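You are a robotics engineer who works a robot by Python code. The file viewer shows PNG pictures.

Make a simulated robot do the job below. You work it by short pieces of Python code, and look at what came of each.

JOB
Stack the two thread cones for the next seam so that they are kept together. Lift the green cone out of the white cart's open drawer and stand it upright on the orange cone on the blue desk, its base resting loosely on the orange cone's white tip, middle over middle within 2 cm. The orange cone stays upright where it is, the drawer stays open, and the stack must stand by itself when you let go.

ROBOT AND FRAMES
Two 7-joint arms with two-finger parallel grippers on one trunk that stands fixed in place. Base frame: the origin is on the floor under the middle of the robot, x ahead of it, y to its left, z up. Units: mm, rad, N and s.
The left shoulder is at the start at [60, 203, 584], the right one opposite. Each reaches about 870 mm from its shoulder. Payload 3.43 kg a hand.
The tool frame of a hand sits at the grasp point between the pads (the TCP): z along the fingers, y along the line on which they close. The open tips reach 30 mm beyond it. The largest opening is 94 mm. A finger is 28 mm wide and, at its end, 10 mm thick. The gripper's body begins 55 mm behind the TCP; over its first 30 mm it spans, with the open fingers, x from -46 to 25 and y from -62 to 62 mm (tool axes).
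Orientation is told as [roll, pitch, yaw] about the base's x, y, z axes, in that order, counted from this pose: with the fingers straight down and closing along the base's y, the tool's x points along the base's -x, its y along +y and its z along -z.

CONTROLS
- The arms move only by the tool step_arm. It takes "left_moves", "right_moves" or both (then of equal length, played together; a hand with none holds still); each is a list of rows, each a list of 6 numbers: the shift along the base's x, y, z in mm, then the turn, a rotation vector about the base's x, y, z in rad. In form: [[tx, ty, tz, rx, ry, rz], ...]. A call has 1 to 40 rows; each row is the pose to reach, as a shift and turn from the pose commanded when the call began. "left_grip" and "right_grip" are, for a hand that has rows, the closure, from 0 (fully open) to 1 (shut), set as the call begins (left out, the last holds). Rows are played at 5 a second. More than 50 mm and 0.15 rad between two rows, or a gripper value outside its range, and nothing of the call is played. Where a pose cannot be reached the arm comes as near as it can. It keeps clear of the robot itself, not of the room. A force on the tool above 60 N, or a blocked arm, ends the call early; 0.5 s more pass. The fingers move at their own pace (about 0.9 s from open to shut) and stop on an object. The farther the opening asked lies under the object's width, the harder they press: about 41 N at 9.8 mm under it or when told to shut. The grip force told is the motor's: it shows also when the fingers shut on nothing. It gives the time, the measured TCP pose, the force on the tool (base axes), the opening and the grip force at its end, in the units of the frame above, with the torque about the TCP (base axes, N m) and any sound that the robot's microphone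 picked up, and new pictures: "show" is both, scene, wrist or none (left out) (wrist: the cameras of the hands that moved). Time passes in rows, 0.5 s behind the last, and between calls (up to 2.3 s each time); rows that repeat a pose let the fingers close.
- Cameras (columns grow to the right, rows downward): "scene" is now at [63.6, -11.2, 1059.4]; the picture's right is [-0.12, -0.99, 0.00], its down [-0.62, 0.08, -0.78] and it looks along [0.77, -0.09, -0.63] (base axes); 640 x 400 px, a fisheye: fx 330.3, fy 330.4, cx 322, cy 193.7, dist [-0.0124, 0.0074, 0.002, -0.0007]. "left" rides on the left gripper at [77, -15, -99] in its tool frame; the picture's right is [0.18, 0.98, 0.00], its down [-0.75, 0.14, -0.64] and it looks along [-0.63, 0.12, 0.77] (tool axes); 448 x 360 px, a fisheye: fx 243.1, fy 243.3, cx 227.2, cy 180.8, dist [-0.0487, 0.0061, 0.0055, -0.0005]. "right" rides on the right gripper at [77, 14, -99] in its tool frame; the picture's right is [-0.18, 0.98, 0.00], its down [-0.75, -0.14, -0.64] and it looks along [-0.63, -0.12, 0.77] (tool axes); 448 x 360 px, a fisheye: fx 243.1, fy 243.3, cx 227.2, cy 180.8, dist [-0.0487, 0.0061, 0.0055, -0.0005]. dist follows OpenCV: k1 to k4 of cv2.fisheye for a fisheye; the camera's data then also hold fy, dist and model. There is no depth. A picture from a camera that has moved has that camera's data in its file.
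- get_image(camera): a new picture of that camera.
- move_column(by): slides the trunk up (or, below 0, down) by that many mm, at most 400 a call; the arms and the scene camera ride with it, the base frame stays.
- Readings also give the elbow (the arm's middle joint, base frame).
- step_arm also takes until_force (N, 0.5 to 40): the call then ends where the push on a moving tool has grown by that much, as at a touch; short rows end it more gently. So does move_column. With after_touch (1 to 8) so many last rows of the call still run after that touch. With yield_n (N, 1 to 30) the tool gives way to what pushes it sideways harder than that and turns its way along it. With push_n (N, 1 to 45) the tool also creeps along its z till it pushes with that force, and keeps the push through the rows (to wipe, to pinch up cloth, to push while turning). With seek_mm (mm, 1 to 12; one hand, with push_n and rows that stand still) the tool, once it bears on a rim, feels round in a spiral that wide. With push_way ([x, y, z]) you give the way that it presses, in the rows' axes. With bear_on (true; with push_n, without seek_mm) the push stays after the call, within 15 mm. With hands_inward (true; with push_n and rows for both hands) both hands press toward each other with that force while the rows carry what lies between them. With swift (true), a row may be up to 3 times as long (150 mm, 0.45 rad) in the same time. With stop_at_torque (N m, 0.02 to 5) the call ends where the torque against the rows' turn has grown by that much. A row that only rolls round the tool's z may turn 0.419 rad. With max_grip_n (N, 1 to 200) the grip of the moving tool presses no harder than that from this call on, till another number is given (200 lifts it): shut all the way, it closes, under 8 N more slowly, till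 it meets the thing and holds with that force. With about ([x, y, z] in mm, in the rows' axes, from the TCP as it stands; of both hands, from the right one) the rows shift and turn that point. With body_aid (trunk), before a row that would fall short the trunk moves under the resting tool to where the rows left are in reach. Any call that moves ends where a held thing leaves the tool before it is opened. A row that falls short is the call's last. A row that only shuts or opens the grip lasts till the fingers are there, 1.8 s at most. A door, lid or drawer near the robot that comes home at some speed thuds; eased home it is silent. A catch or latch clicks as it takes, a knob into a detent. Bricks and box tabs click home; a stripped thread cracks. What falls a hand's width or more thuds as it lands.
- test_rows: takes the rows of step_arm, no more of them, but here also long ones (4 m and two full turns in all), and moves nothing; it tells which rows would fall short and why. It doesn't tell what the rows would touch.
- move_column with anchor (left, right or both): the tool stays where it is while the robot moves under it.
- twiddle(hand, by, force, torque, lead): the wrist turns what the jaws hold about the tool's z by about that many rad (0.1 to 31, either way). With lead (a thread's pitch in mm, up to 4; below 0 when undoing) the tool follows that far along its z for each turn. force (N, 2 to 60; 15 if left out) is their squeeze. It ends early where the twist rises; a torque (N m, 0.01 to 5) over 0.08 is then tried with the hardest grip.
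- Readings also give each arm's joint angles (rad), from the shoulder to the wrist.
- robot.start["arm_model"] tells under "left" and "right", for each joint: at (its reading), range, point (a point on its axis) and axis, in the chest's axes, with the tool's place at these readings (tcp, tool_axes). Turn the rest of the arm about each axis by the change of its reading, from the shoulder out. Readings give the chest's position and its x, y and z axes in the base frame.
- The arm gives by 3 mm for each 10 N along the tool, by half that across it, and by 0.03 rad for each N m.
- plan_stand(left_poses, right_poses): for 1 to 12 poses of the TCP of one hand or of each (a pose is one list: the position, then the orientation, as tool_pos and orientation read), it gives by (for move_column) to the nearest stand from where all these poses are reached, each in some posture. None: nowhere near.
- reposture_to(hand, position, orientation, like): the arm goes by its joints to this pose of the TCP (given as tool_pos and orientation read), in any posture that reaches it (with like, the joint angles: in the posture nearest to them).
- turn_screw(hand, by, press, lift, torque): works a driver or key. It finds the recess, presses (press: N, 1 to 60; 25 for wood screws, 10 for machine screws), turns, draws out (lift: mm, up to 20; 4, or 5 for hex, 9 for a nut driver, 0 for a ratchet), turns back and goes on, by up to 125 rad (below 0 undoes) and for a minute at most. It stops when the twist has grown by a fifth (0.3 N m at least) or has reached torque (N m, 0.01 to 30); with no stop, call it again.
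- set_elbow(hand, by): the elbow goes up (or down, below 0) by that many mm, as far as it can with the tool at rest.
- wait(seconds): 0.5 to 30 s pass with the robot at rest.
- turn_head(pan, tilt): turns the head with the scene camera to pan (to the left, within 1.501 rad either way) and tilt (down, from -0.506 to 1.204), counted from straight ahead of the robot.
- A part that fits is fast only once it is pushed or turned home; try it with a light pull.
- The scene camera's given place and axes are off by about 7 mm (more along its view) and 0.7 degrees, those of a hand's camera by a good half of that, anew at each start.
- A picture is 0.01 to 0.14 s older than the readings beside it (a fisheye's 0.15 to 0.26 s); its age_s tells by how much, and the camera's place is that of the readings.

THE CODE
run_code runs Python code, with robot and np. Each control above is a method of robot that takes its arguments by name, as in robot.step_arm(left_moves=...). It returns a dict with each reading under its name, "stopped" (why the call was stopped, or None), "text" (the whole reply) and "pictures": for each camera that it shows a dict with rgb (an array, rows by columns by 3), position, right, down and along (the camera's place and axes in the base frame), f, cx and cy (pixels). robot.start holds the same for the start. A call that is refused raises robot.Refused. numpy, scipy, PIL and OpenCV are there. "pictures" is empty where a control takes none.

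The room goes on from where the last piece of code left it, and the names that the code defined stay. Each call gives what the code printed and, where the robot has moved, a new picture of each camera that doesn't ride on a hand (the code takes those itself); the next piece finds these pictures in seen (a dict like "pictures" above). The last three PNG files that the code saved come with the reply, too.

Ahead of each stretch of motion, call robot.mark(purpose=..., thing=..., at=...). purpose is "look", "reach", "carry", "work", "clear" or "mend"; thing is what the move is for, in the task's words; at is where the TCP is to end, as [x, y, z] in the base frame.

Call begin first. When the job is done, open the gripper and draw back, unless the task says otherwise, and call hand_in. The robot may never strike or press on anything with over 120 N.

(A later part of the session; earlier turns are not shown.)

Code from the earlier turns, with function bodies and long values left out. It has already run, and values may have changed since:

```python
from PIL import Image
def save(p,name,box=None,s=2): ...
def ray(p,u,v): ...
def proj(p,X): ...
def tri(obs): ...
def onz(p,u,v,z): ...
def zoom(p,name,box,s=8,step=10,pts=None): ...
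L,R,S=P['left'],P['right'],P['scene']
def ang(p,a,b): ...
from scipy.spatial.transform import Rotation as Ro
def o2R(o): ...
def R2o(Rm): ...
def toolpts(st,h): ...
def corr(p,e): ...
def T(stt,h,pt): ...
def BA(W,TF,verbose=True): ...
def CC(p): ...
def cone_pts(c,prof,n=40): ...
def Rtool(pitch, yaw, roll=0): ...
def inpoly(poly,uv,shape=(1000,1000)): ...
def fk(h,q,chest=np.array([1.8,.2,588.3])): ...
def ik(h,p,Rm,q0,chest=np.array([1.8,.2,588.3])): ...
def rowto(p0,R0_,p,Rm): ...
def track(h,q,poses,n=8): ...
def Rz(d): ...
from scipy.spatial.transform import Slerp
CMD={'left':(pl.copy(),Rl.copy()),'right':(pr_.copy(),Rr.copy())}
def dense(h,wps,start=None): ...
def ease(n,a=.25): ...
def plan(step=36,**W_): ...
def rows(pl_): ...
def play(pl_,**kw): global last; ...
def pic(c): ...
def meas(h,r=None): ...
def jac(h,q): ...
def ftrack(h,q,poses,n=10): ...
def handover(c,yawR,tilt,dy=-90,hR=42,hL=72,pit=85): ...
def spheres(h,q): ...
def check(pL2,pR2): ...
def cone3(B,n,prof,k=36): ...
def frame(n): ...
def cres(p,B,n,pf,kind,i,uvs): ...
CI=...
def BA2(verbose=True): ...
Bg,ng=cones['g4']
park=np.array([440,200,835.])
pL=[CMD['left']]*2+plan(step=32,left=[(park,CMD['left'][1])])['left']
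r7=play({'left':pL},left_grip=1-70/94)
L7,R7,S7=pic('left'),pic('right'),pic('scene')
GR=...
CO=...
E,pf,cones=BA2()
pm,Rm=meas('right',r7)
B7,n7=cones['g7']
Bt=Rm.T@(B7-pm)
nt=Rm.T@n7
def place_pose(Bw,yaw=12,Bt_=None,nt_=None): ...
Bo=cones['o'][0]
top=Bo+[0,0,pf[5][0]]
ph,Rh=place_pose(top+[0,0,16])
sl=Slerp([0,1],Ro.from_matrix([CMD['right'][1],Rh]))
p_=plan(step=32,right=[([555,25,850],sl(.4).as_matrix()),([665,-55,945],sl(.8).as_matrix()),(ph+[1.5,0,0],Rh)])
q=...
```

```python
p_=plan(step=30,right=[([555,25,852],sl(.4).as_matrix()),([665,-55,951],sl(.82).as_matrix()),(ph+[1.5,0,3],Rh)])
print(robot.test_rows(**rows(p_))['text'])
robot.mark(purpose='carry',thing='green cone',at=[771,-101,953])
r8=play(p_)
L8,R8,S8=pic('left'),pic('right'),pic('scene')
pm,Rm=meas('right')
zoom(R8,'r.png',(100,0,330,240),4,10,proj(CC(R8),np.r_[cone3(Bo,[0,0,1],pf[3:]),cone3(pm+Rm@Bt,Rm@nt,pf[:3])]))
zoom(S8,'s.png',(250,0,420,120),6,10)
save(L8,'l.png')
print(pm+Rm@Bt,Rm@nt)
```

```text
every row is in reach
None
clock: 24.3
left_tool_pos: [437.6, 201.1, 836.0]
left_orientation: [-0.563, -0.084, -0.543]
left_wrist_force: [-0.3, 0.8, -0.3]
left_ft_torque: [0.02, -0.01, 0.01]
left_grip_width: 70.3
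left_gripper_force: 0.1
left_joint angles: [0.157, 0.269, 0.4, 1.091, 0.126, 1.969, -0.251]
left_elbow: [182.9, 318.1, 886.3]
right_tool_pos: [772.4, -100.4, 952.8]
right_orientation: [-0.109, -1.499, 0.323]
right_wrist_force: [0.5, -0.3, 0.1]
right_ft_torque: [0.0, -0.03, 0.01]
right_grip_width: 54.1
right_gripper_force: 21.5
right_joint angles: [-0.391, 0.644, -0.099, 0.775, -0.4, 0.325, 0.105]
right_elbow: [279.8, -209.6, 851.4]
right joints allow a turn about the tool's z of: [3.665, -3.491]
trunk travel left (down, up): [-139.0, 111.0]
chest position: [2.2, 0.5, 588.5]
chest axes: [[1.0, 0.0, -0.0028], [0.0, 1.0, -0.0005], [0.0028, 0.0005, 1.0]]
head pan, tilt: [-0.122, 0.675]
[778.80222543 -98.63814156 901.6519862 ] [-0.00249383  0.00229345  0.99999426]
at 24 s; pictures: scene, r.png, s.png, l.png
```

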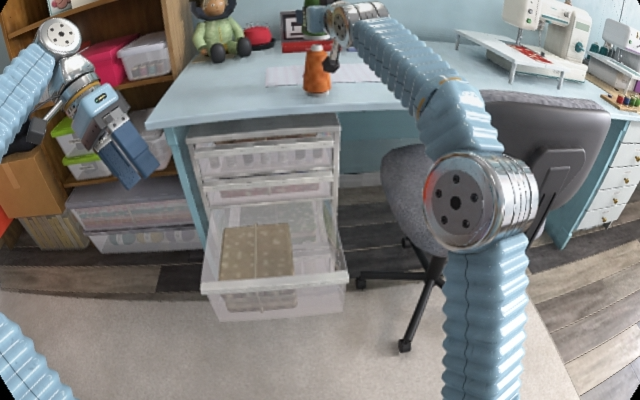

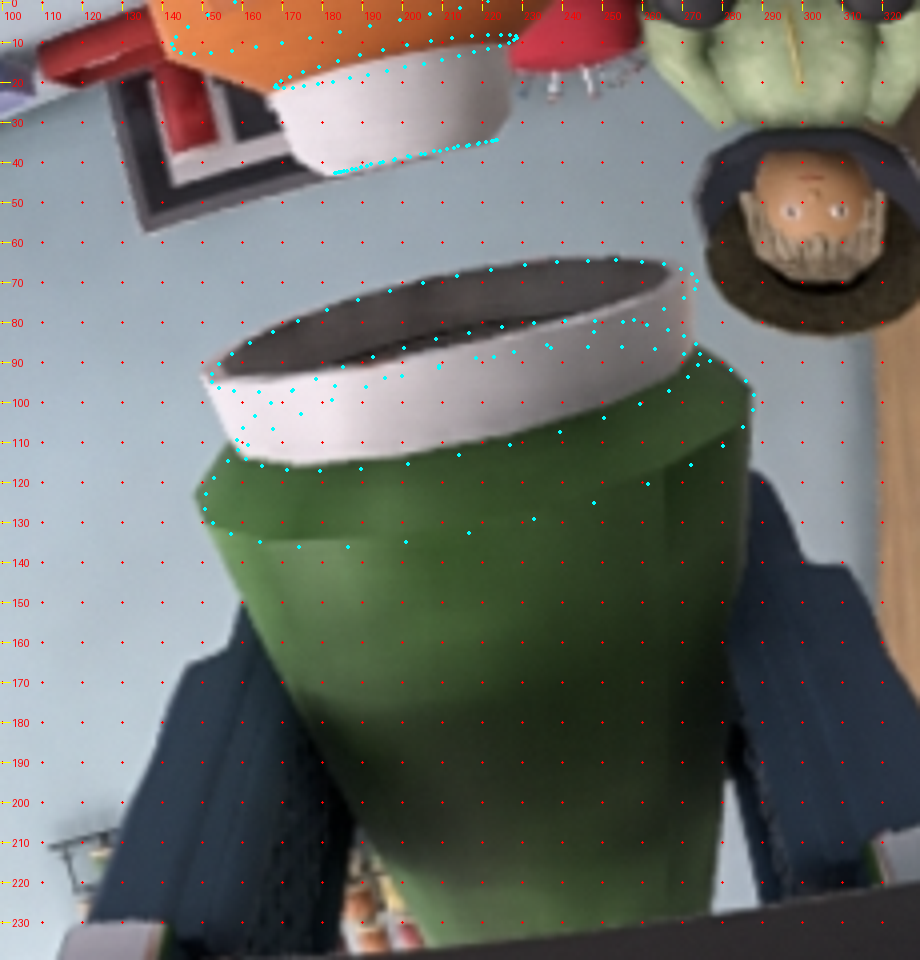

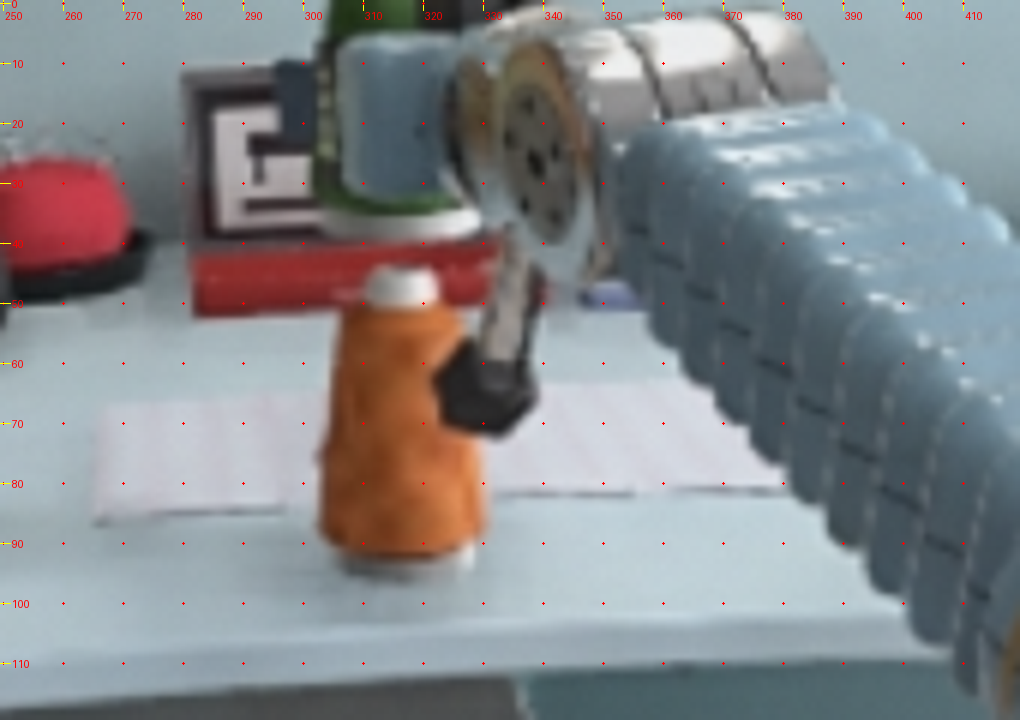

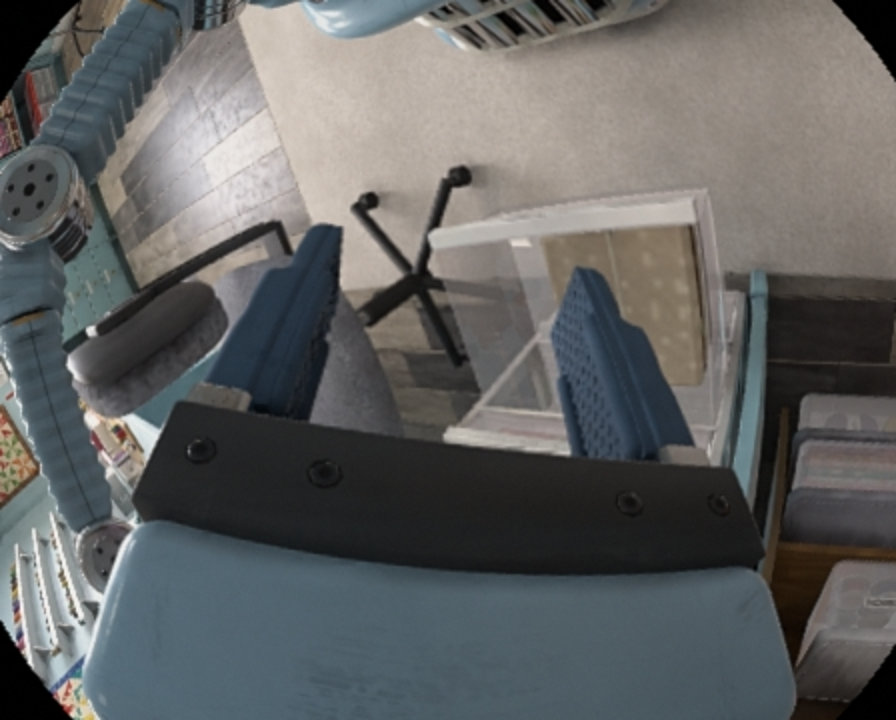

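```python
zoom(R8,'r.png',(130,0,250,55),9,10)
CO+=[('g8',R8,*g_) for g_ in GR]+[('g8',S8,'corner',0,[(303.3,36.5)]),('g8',S8,'ring',0,[(315,39.6)]),('g8',S8,'corner',2,[(301.3,31)])]
CO+=[('o',R8,'corner',4,[(166.3,22.3),(226.3,9.5)]),('o',R8,'corner',3,[(140,13)]),('o',R8,'mid',5,[(201.5,38.7)]),('o',S8,'mid',5,[(316.3,44.3)])]
CI['g8']=(pm+Rm@Bt,Rm@nt,False)
E,pf,cones=BA2()
B8,n8=cones['g8'];print((Rm.T@(B8-pm)).round(1),(Rm.T@n8).round(3))
print(np.abs(R8['rgb'][100:230,200:270].astype(float)-R7['rgb'][100:230,200:270]).mean())
```

```text
cost 44.40861089963249 571
scene [ 5.2  1.4  9.  -8.7  9.7  7.1]
left [ 0.9  1.2  1.2 -1.2  4.4 -1.4]
right [-2.  -1.4  3.7  0.4 -0.7 -1.3]
[[0.0, 27.3], [8.4, 26.7], [13.6, 32.2], [96.9, 22.3], [104.4, 12.8], [115.8, 8.8]]
o [777.9 -99.6 767.2] [0. 0. 1.] [1.3 0.6 1.  0.1 0.1]
g0 [575.9 -74.2 256.7] [0. 0. 1.] [1.  0.6 1.5 0.1 0.1]
g4 [512.8  42.9 678.1] [0.03  0.545 0.838] [0.8 0.7 0.9 0.4 0.4]
g7 [511.9  42.9 677.2] [0.046 0.551 0.833] [1.  0.9 1.  0.4 0.4]
g8 [777.7 -99.  900.2] [0.    0.005 1.   ] [1.  0.6 0.9 0.4 0.5]
('o', 'left', 'corner', 2, array([-0.2,  0.1, -0.7, -1.9]))
[52.1  0.6  9.2] [-0.998 -0.003 -0.07 ]
21.91728937728938
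at 24 s; pictures: r.png
```

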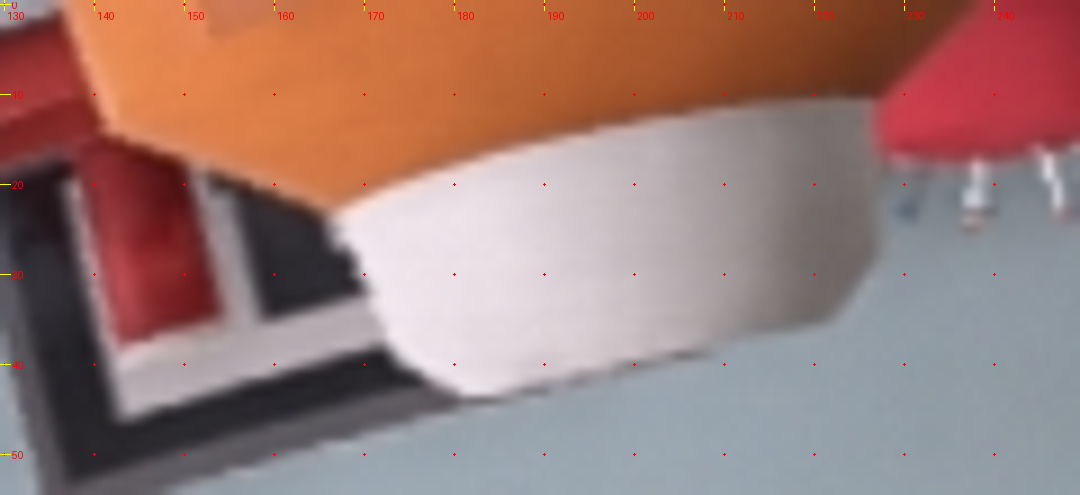

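```python
c0,Rc0=CMD['right']
dz=[3,7,11,14,16]+list(16+1.2*np.arange(1,36))
pR=[(c0+[0,-.6*min(1,d/14),-d],Rc0) for d in dz]
robot.mark(purpose='carry',thing='green cone',at=[772,-101,920])
r9=play({'right':pR},until_force=2.0)
R9,S9=pic('right'),pic('scene')
pm,Rm=meas('right');print(pm+Rm@Bt,Rm@nt)
zoom(R9,'r.png',(100,0,330,240),4,10,proj(CC(R9),np.r_[cone3(cones['o'][0],[0,0,1],pf[3:])]))
zoom(S9,'s.png',(250,0,420,120),6,10)
```

```text
stopped in row 9 (right hand): the force on the tool changed by as much as was asked; the commanded pose now lies on the row's line, as far along as the tool got
clock: 26.7
left_tool_pos: [437.5, 201.2, 835.9]
left_orientation: [-0.563, -0.084, -0.543]
left_wrist_force: [-0.3, 0.1, -0.1]
left_ft_torque: [0.0, 0.01, -0.03]
left_grip_width: 70.3
left_gripper_force: 0.0
left_joint angles: [0.157, 0.271, 0.4, 1.091, 0.126, 1.969, -0.251]
left_elbow: [184.8, 315.7, 884.5]
right_tool_pos: [773.8, -101.1, 933.6]
right_orientation: [-0.102, -1.497, 0.314]
right_wrist_force: [0.2, -0.2, 1.3]
right_ft_torque: [0.01, 0.05, -0.03]
right_grip_width: 54.1
right_gripper_force: 21.8
right_joint angles: [-0.401, 0.62, -0.14, 0.874, -0.41, 0.25, 0.143]
right_elbow: [270.8, -211.4, 854.3]
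right joints allow a turn about the tool's z of: [3.84, -3.491]
trunk travel left (down, up): [-140.0, 110.0]
chest position: [2.1, 0.5, 588.5]
chest axes: [[1.0, 0.0, -0.0026], [0.0, 1.0, -0.0006], [0.0026, 0.0006, 1.0]]
head pan, tilt: [-0.122, 0.675]
stopped in row 9 (right hand): the force on the tool changed by as much as was asked; the commanded pose now lies on the row's line, as far along as the tool got
[780.10044268 -99.35826497 882.43865979] [-4.30233839e-04  2.43915979e-03  9.99996933e-01]
at 27 s; pictures: scene, r.png, s.png
```

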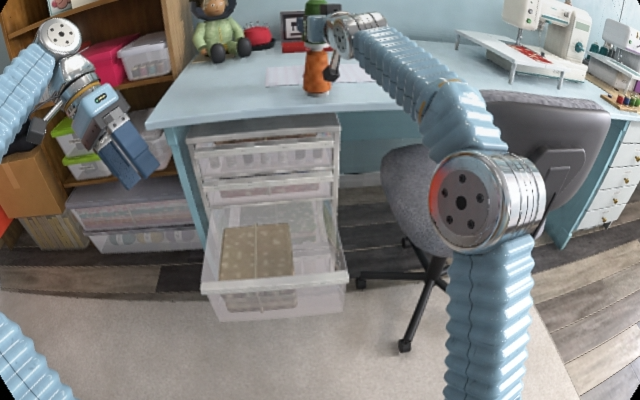

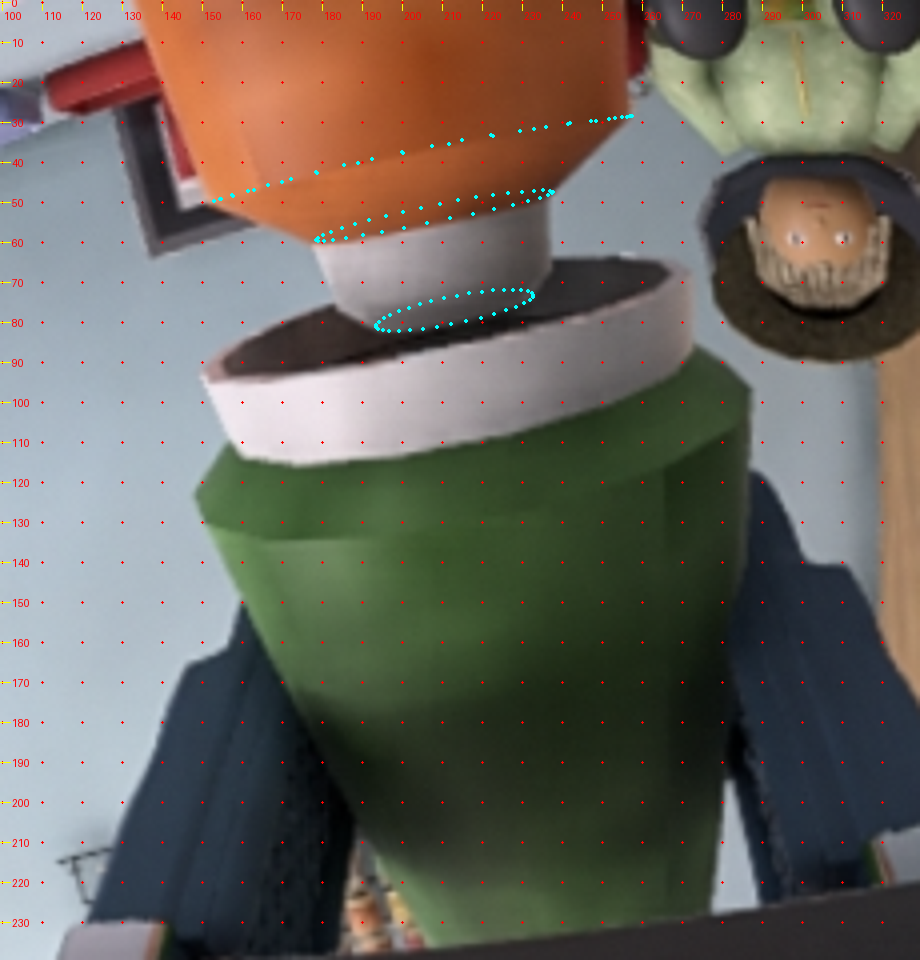

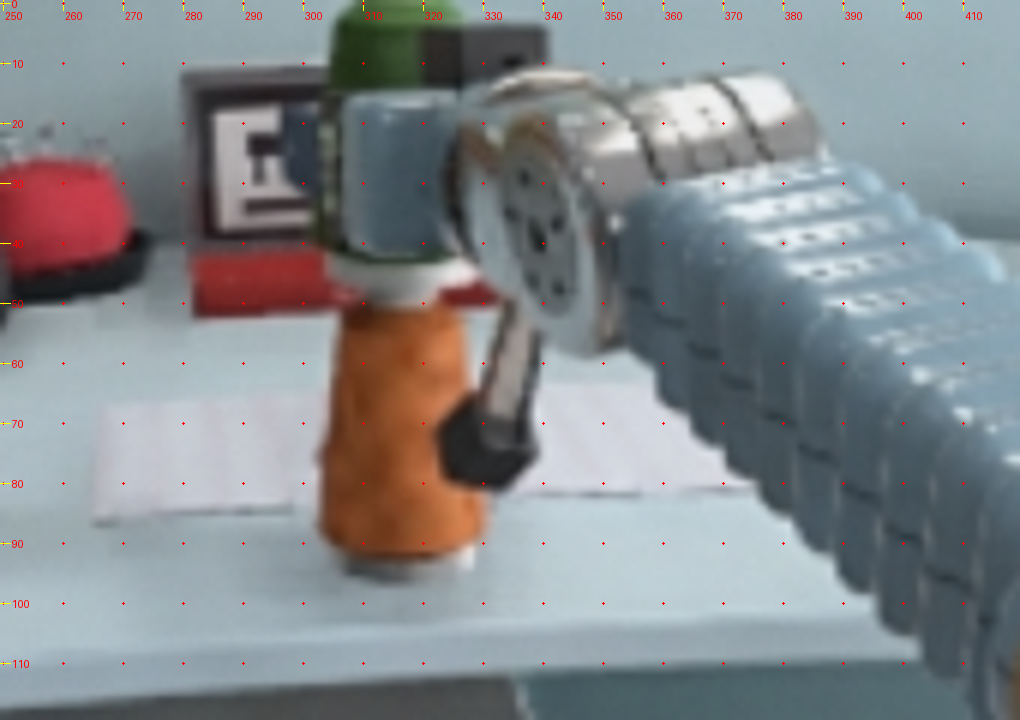

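```python
rw=robot.wait(seconds=1.5)
print({k:rw[k] for k in rw if k.startswith('right')})
R10,S10=pic('right'),pic('scene')
zoom(R10,'r.png',(135,10,290,125),7,10)
```

```text
{'right_tool_pos': [773.9, -101.2, 933.6], 'right_orientation': [-0.103, -1.495, 0.316], 'right_wrist_force': [-0.2, 1.2, 1.3], 'right_mean force': [0.04, 0.31, 1.86], 'right_ft_torque': [0.06, 0.01, -0.01], 'right_grip_width': 53.8, 'right_gripper_force': 21.4, 'right_joint angles': [-0.401, 0.62, -0.14, 0.874, -0.41, 0.25, 0.141], 'right_elbow': [270.8, -211.4, 854.3]}
at 28 s; pictures: scene, r.png
```

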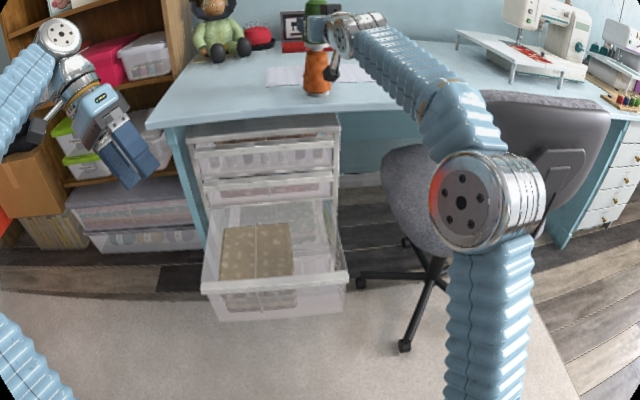

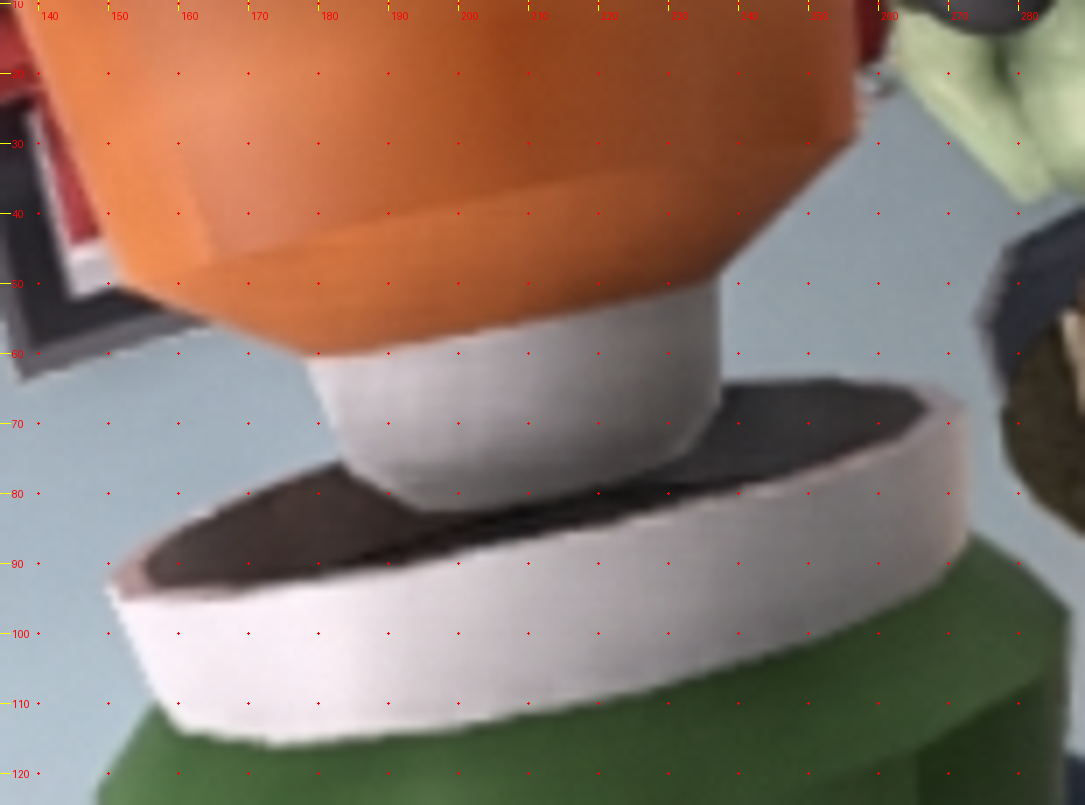

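```python
robot.mark(purpose='clear',thing='green cone',at=[650,-128,940])
r11=play({'right':[CMD['right']]},right_grip=0.0)
R11,S11=pic('right'),pic('scene')
save(R11,'r.png');zoom(S11,'s.png',(250,0,420,120),6,1000)
```

```text
None
clock: 28.9
left_tool_pos: [437.6, 201.1, 836.0]
left_orientation: [-0.563, -0.084, -0.543]
left_wrist_force: [0.0, -0.5, 0.0]
left_mean force: [-0.01, -0.19, -0.18]
left_ft_torque: [0.01, 0.0, -0.02]
left_grip_width: 70.3
left_gripper_force: 0.1
left_joint angles: [0.157, 0.269, 0.4, 1.089, 0.126, 1.97, -0.251]
left_elbow: [184.8, 315.7, 884.5]
right_tool_pos: [773.9, -101.1, 933.9]
right_orientation: [-0.103, -1.494, 0.316]
right_wrist_force: [-0.4, 1.0, 1.6]
right_mean force: [-0.17, -0.04, 0.07]
right_ft_torque: [0.01, 0.0, -0.02]
right_grip_width: 93.7
right_gripper_force: 0.1
right_joint angles: [-0.401, 0.621, -0.138, 0.871, -0.41, 0.255, 0.14]
right_elbow: [269.8, -210.0, 856.3]
right joints allow a turn about the tool's z of: [3.84, -3.491]
trunk travel left (down, up): [-140.0, 110.0]
chest position: [2.2, 0.5, 588.5]
chest axes: [[1.0, 0.0, -0.0027], [0.0, 1.0, -0.0005], [0.0027, 0.0005, 1.0]]
head pan, tilt: [-0.122, 0.675]
at 29 s; pictures: scene, r.png, s.png
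```

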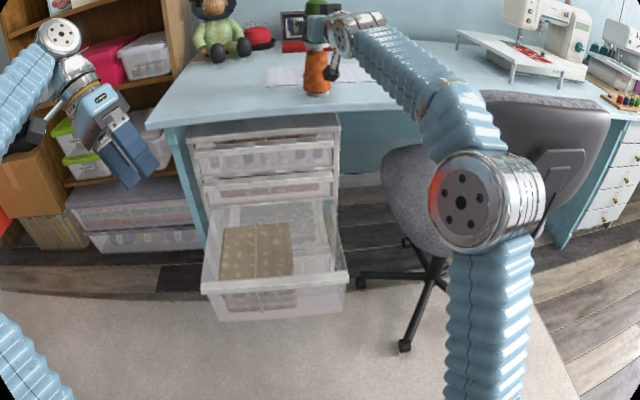

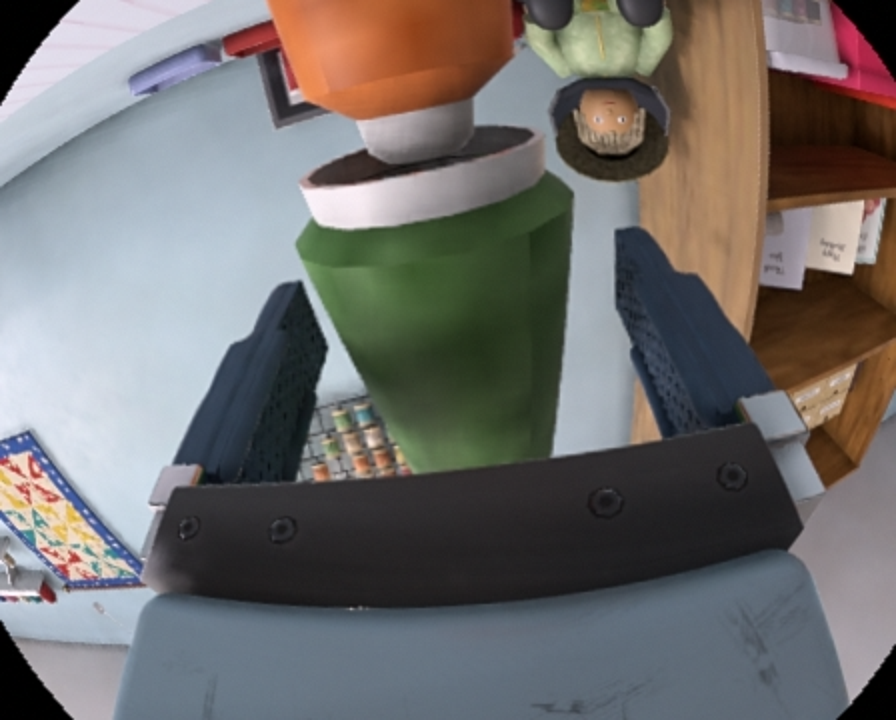

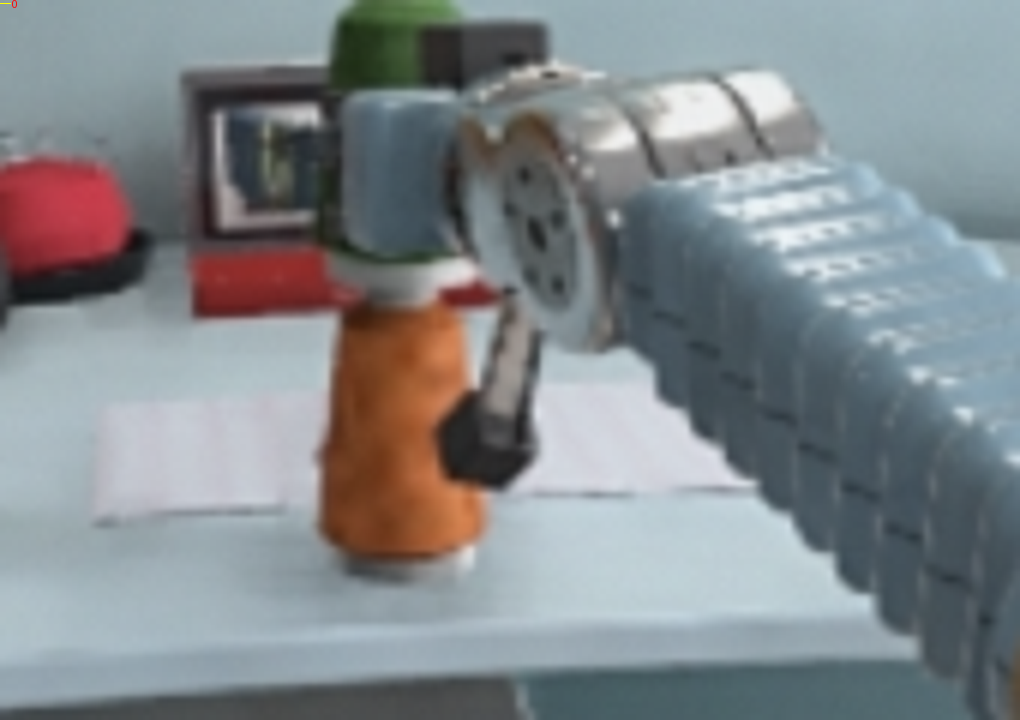

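```python
c0,Rc0=CMD['right'];u=np.array([np.cos(np.radians(12.2)),np.sin(np.radians(12.2)),0])
end=c0-150*u
p_=plan(step=28,right=[(c0-70*u,Rtool(77,12.2)),(end,Rtool(66,12.2))])
print(robot.test_rows(**rows(p_))['text'])
robot.mark(purpose='clear',thing='green cone',at=[float(x) for x in end.round()])
r12=play(p_)
rw=robot.wait(seconds=2)
R12,S12=pic('right'),pic('scene')
Bo=cones['o'][0]
zoom(R12,'r.png',(130,30,330,270),4,1000,proj(CC(R12),np.r_[cone3(Bo,[0,0,1],pf,16),cone3(Bo+[0,0,pf[5][0]],[0,0,1],pf,16)]))
zoom(S12,'s.png',(150,0,450,340),3,1000)
d=np.abs(S12['rgb'].astype(float)-S['rgb']).clip(0,85)*3
Image.fromarray(d.astype(np.uint8)).resize((1280,800)).save('d.png')
```

```text
every row is in reach
None
clock: 30.9
left_tool_pos: [437.8, 201.0, 835.1]
left_orientation: [-0.563, -0.084, -0.543]
left_wrist_force: [-0.5, 0.0, -0.3]
left_ft_torque: [0.01, -0.01, 0.03]
left_grip_width: 70.3
left_gripper_force: 0.1
left_joint angles: [0.157, 0.271, 0.4, 1.089, 0.126, 1.97, -0.251]
left_elbow: [184.8, 315.7, 884.5]
right_tool_pos: [624.8, -134.2, 932.4]
right_orientation: [0.0, -1.157, 0.209]
right_wrist_force: [-0.2, 0.6, 0.8]
right_ft_torque: [0.0, 0.03, -0.02]
right_grip_width: 93.7
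right_gripper_force: 0.0
right_joint angles: [-0.602, 0.208, -0.218, 1.281, -0.492, 0.639, 0.22]
right_elbow: [154.3, -262.8, 911.6]
right joints allow a turn about the tool's z of: [3.665, -3.316]
trunk travel left (down, up): [-140.0, 110.0]
chest position: [1.9, 0.4, 588.5]
chest axes: [[1.0, 0.0, -0.0022], [0.0, 1.0, -0.0003], [0.0022, 0.0003, 1.0]]
head pan, tilt: [-0.122, 0.675]
at 33 s; pictures: scene, r.png, s.png, d.png
```

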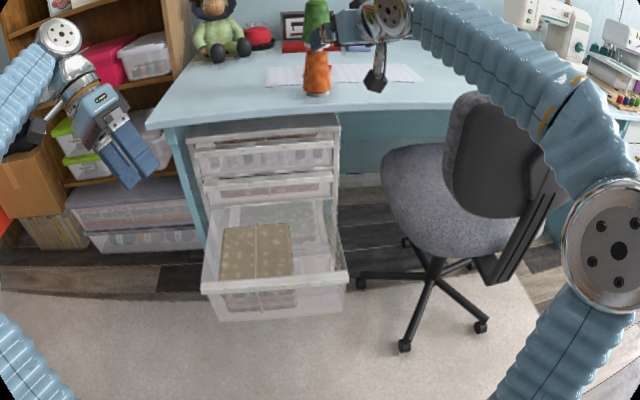

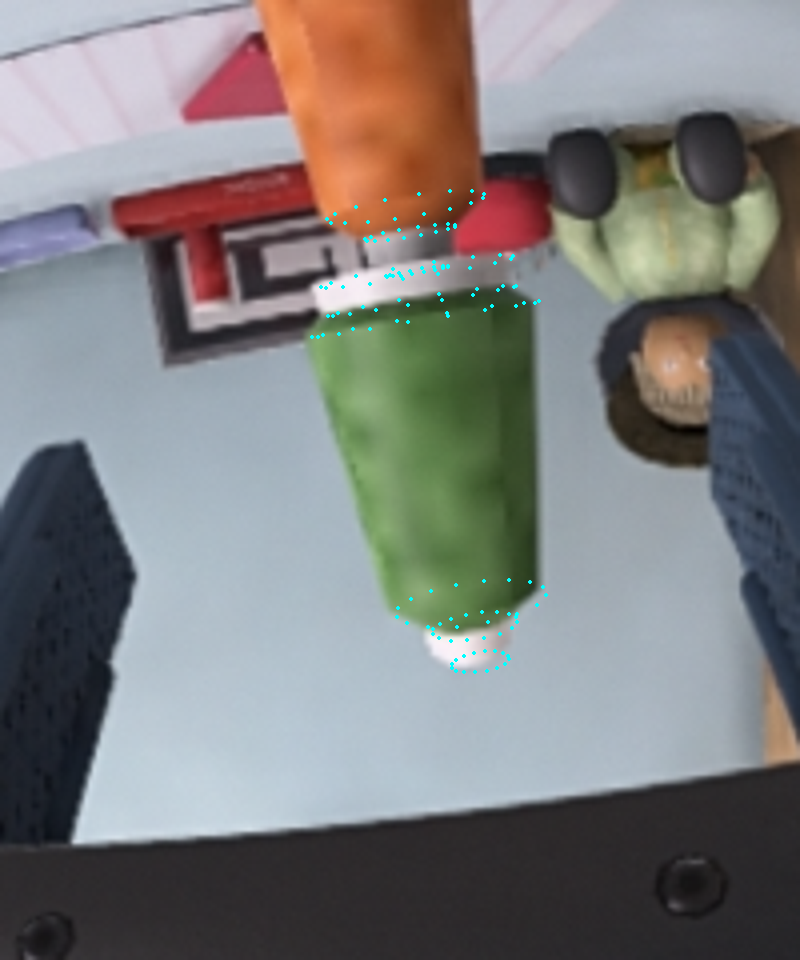

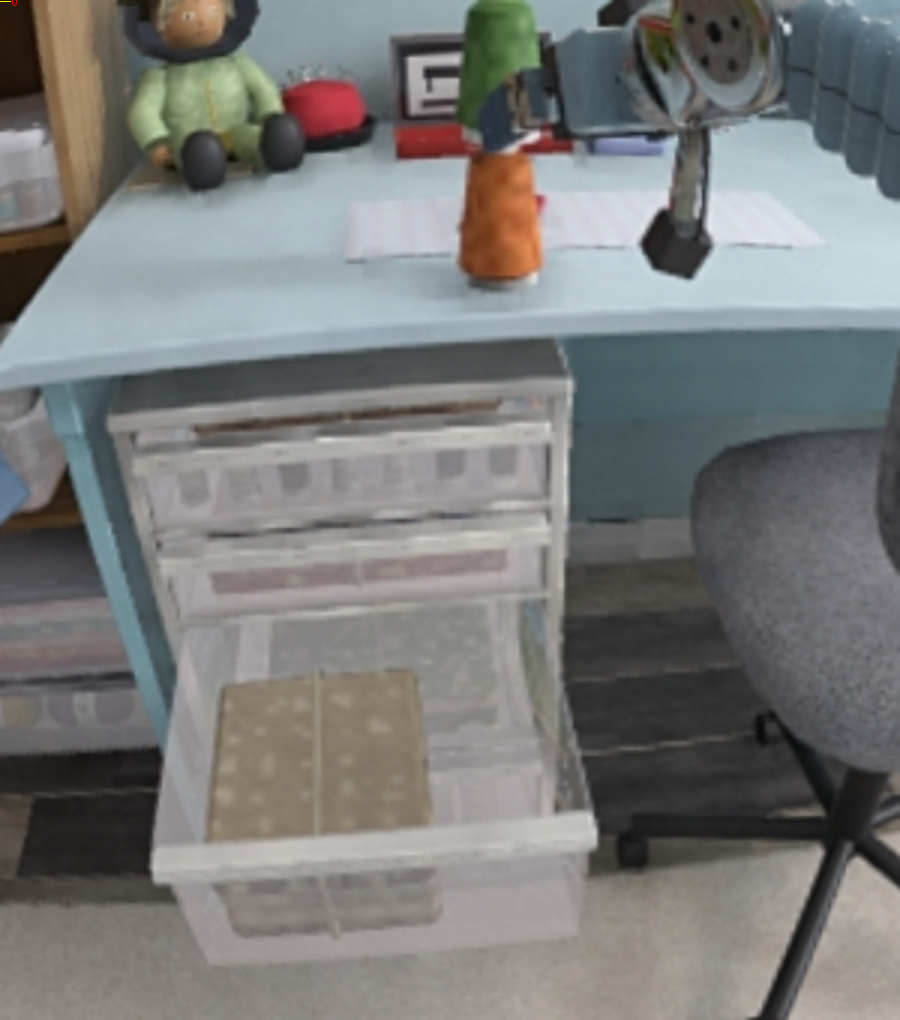

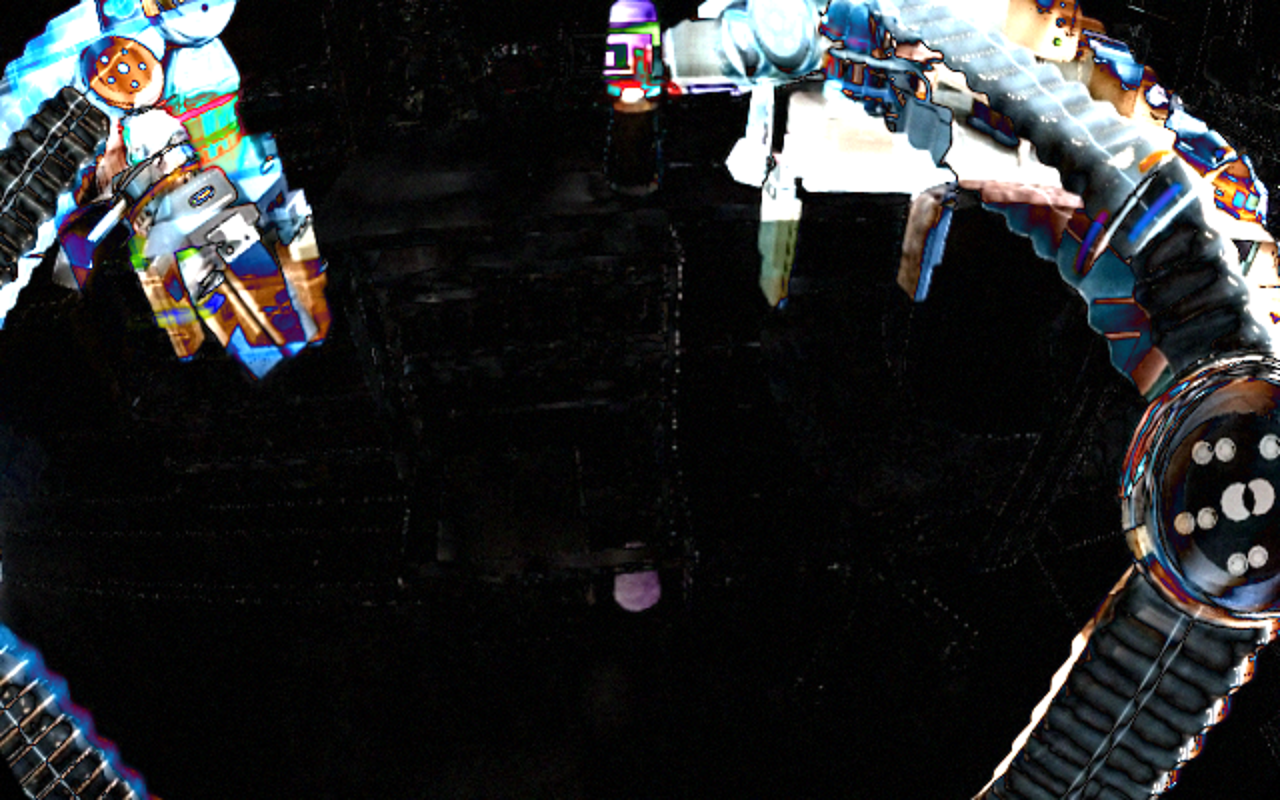

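Request:
hand_in()

```text
Handed in.
```

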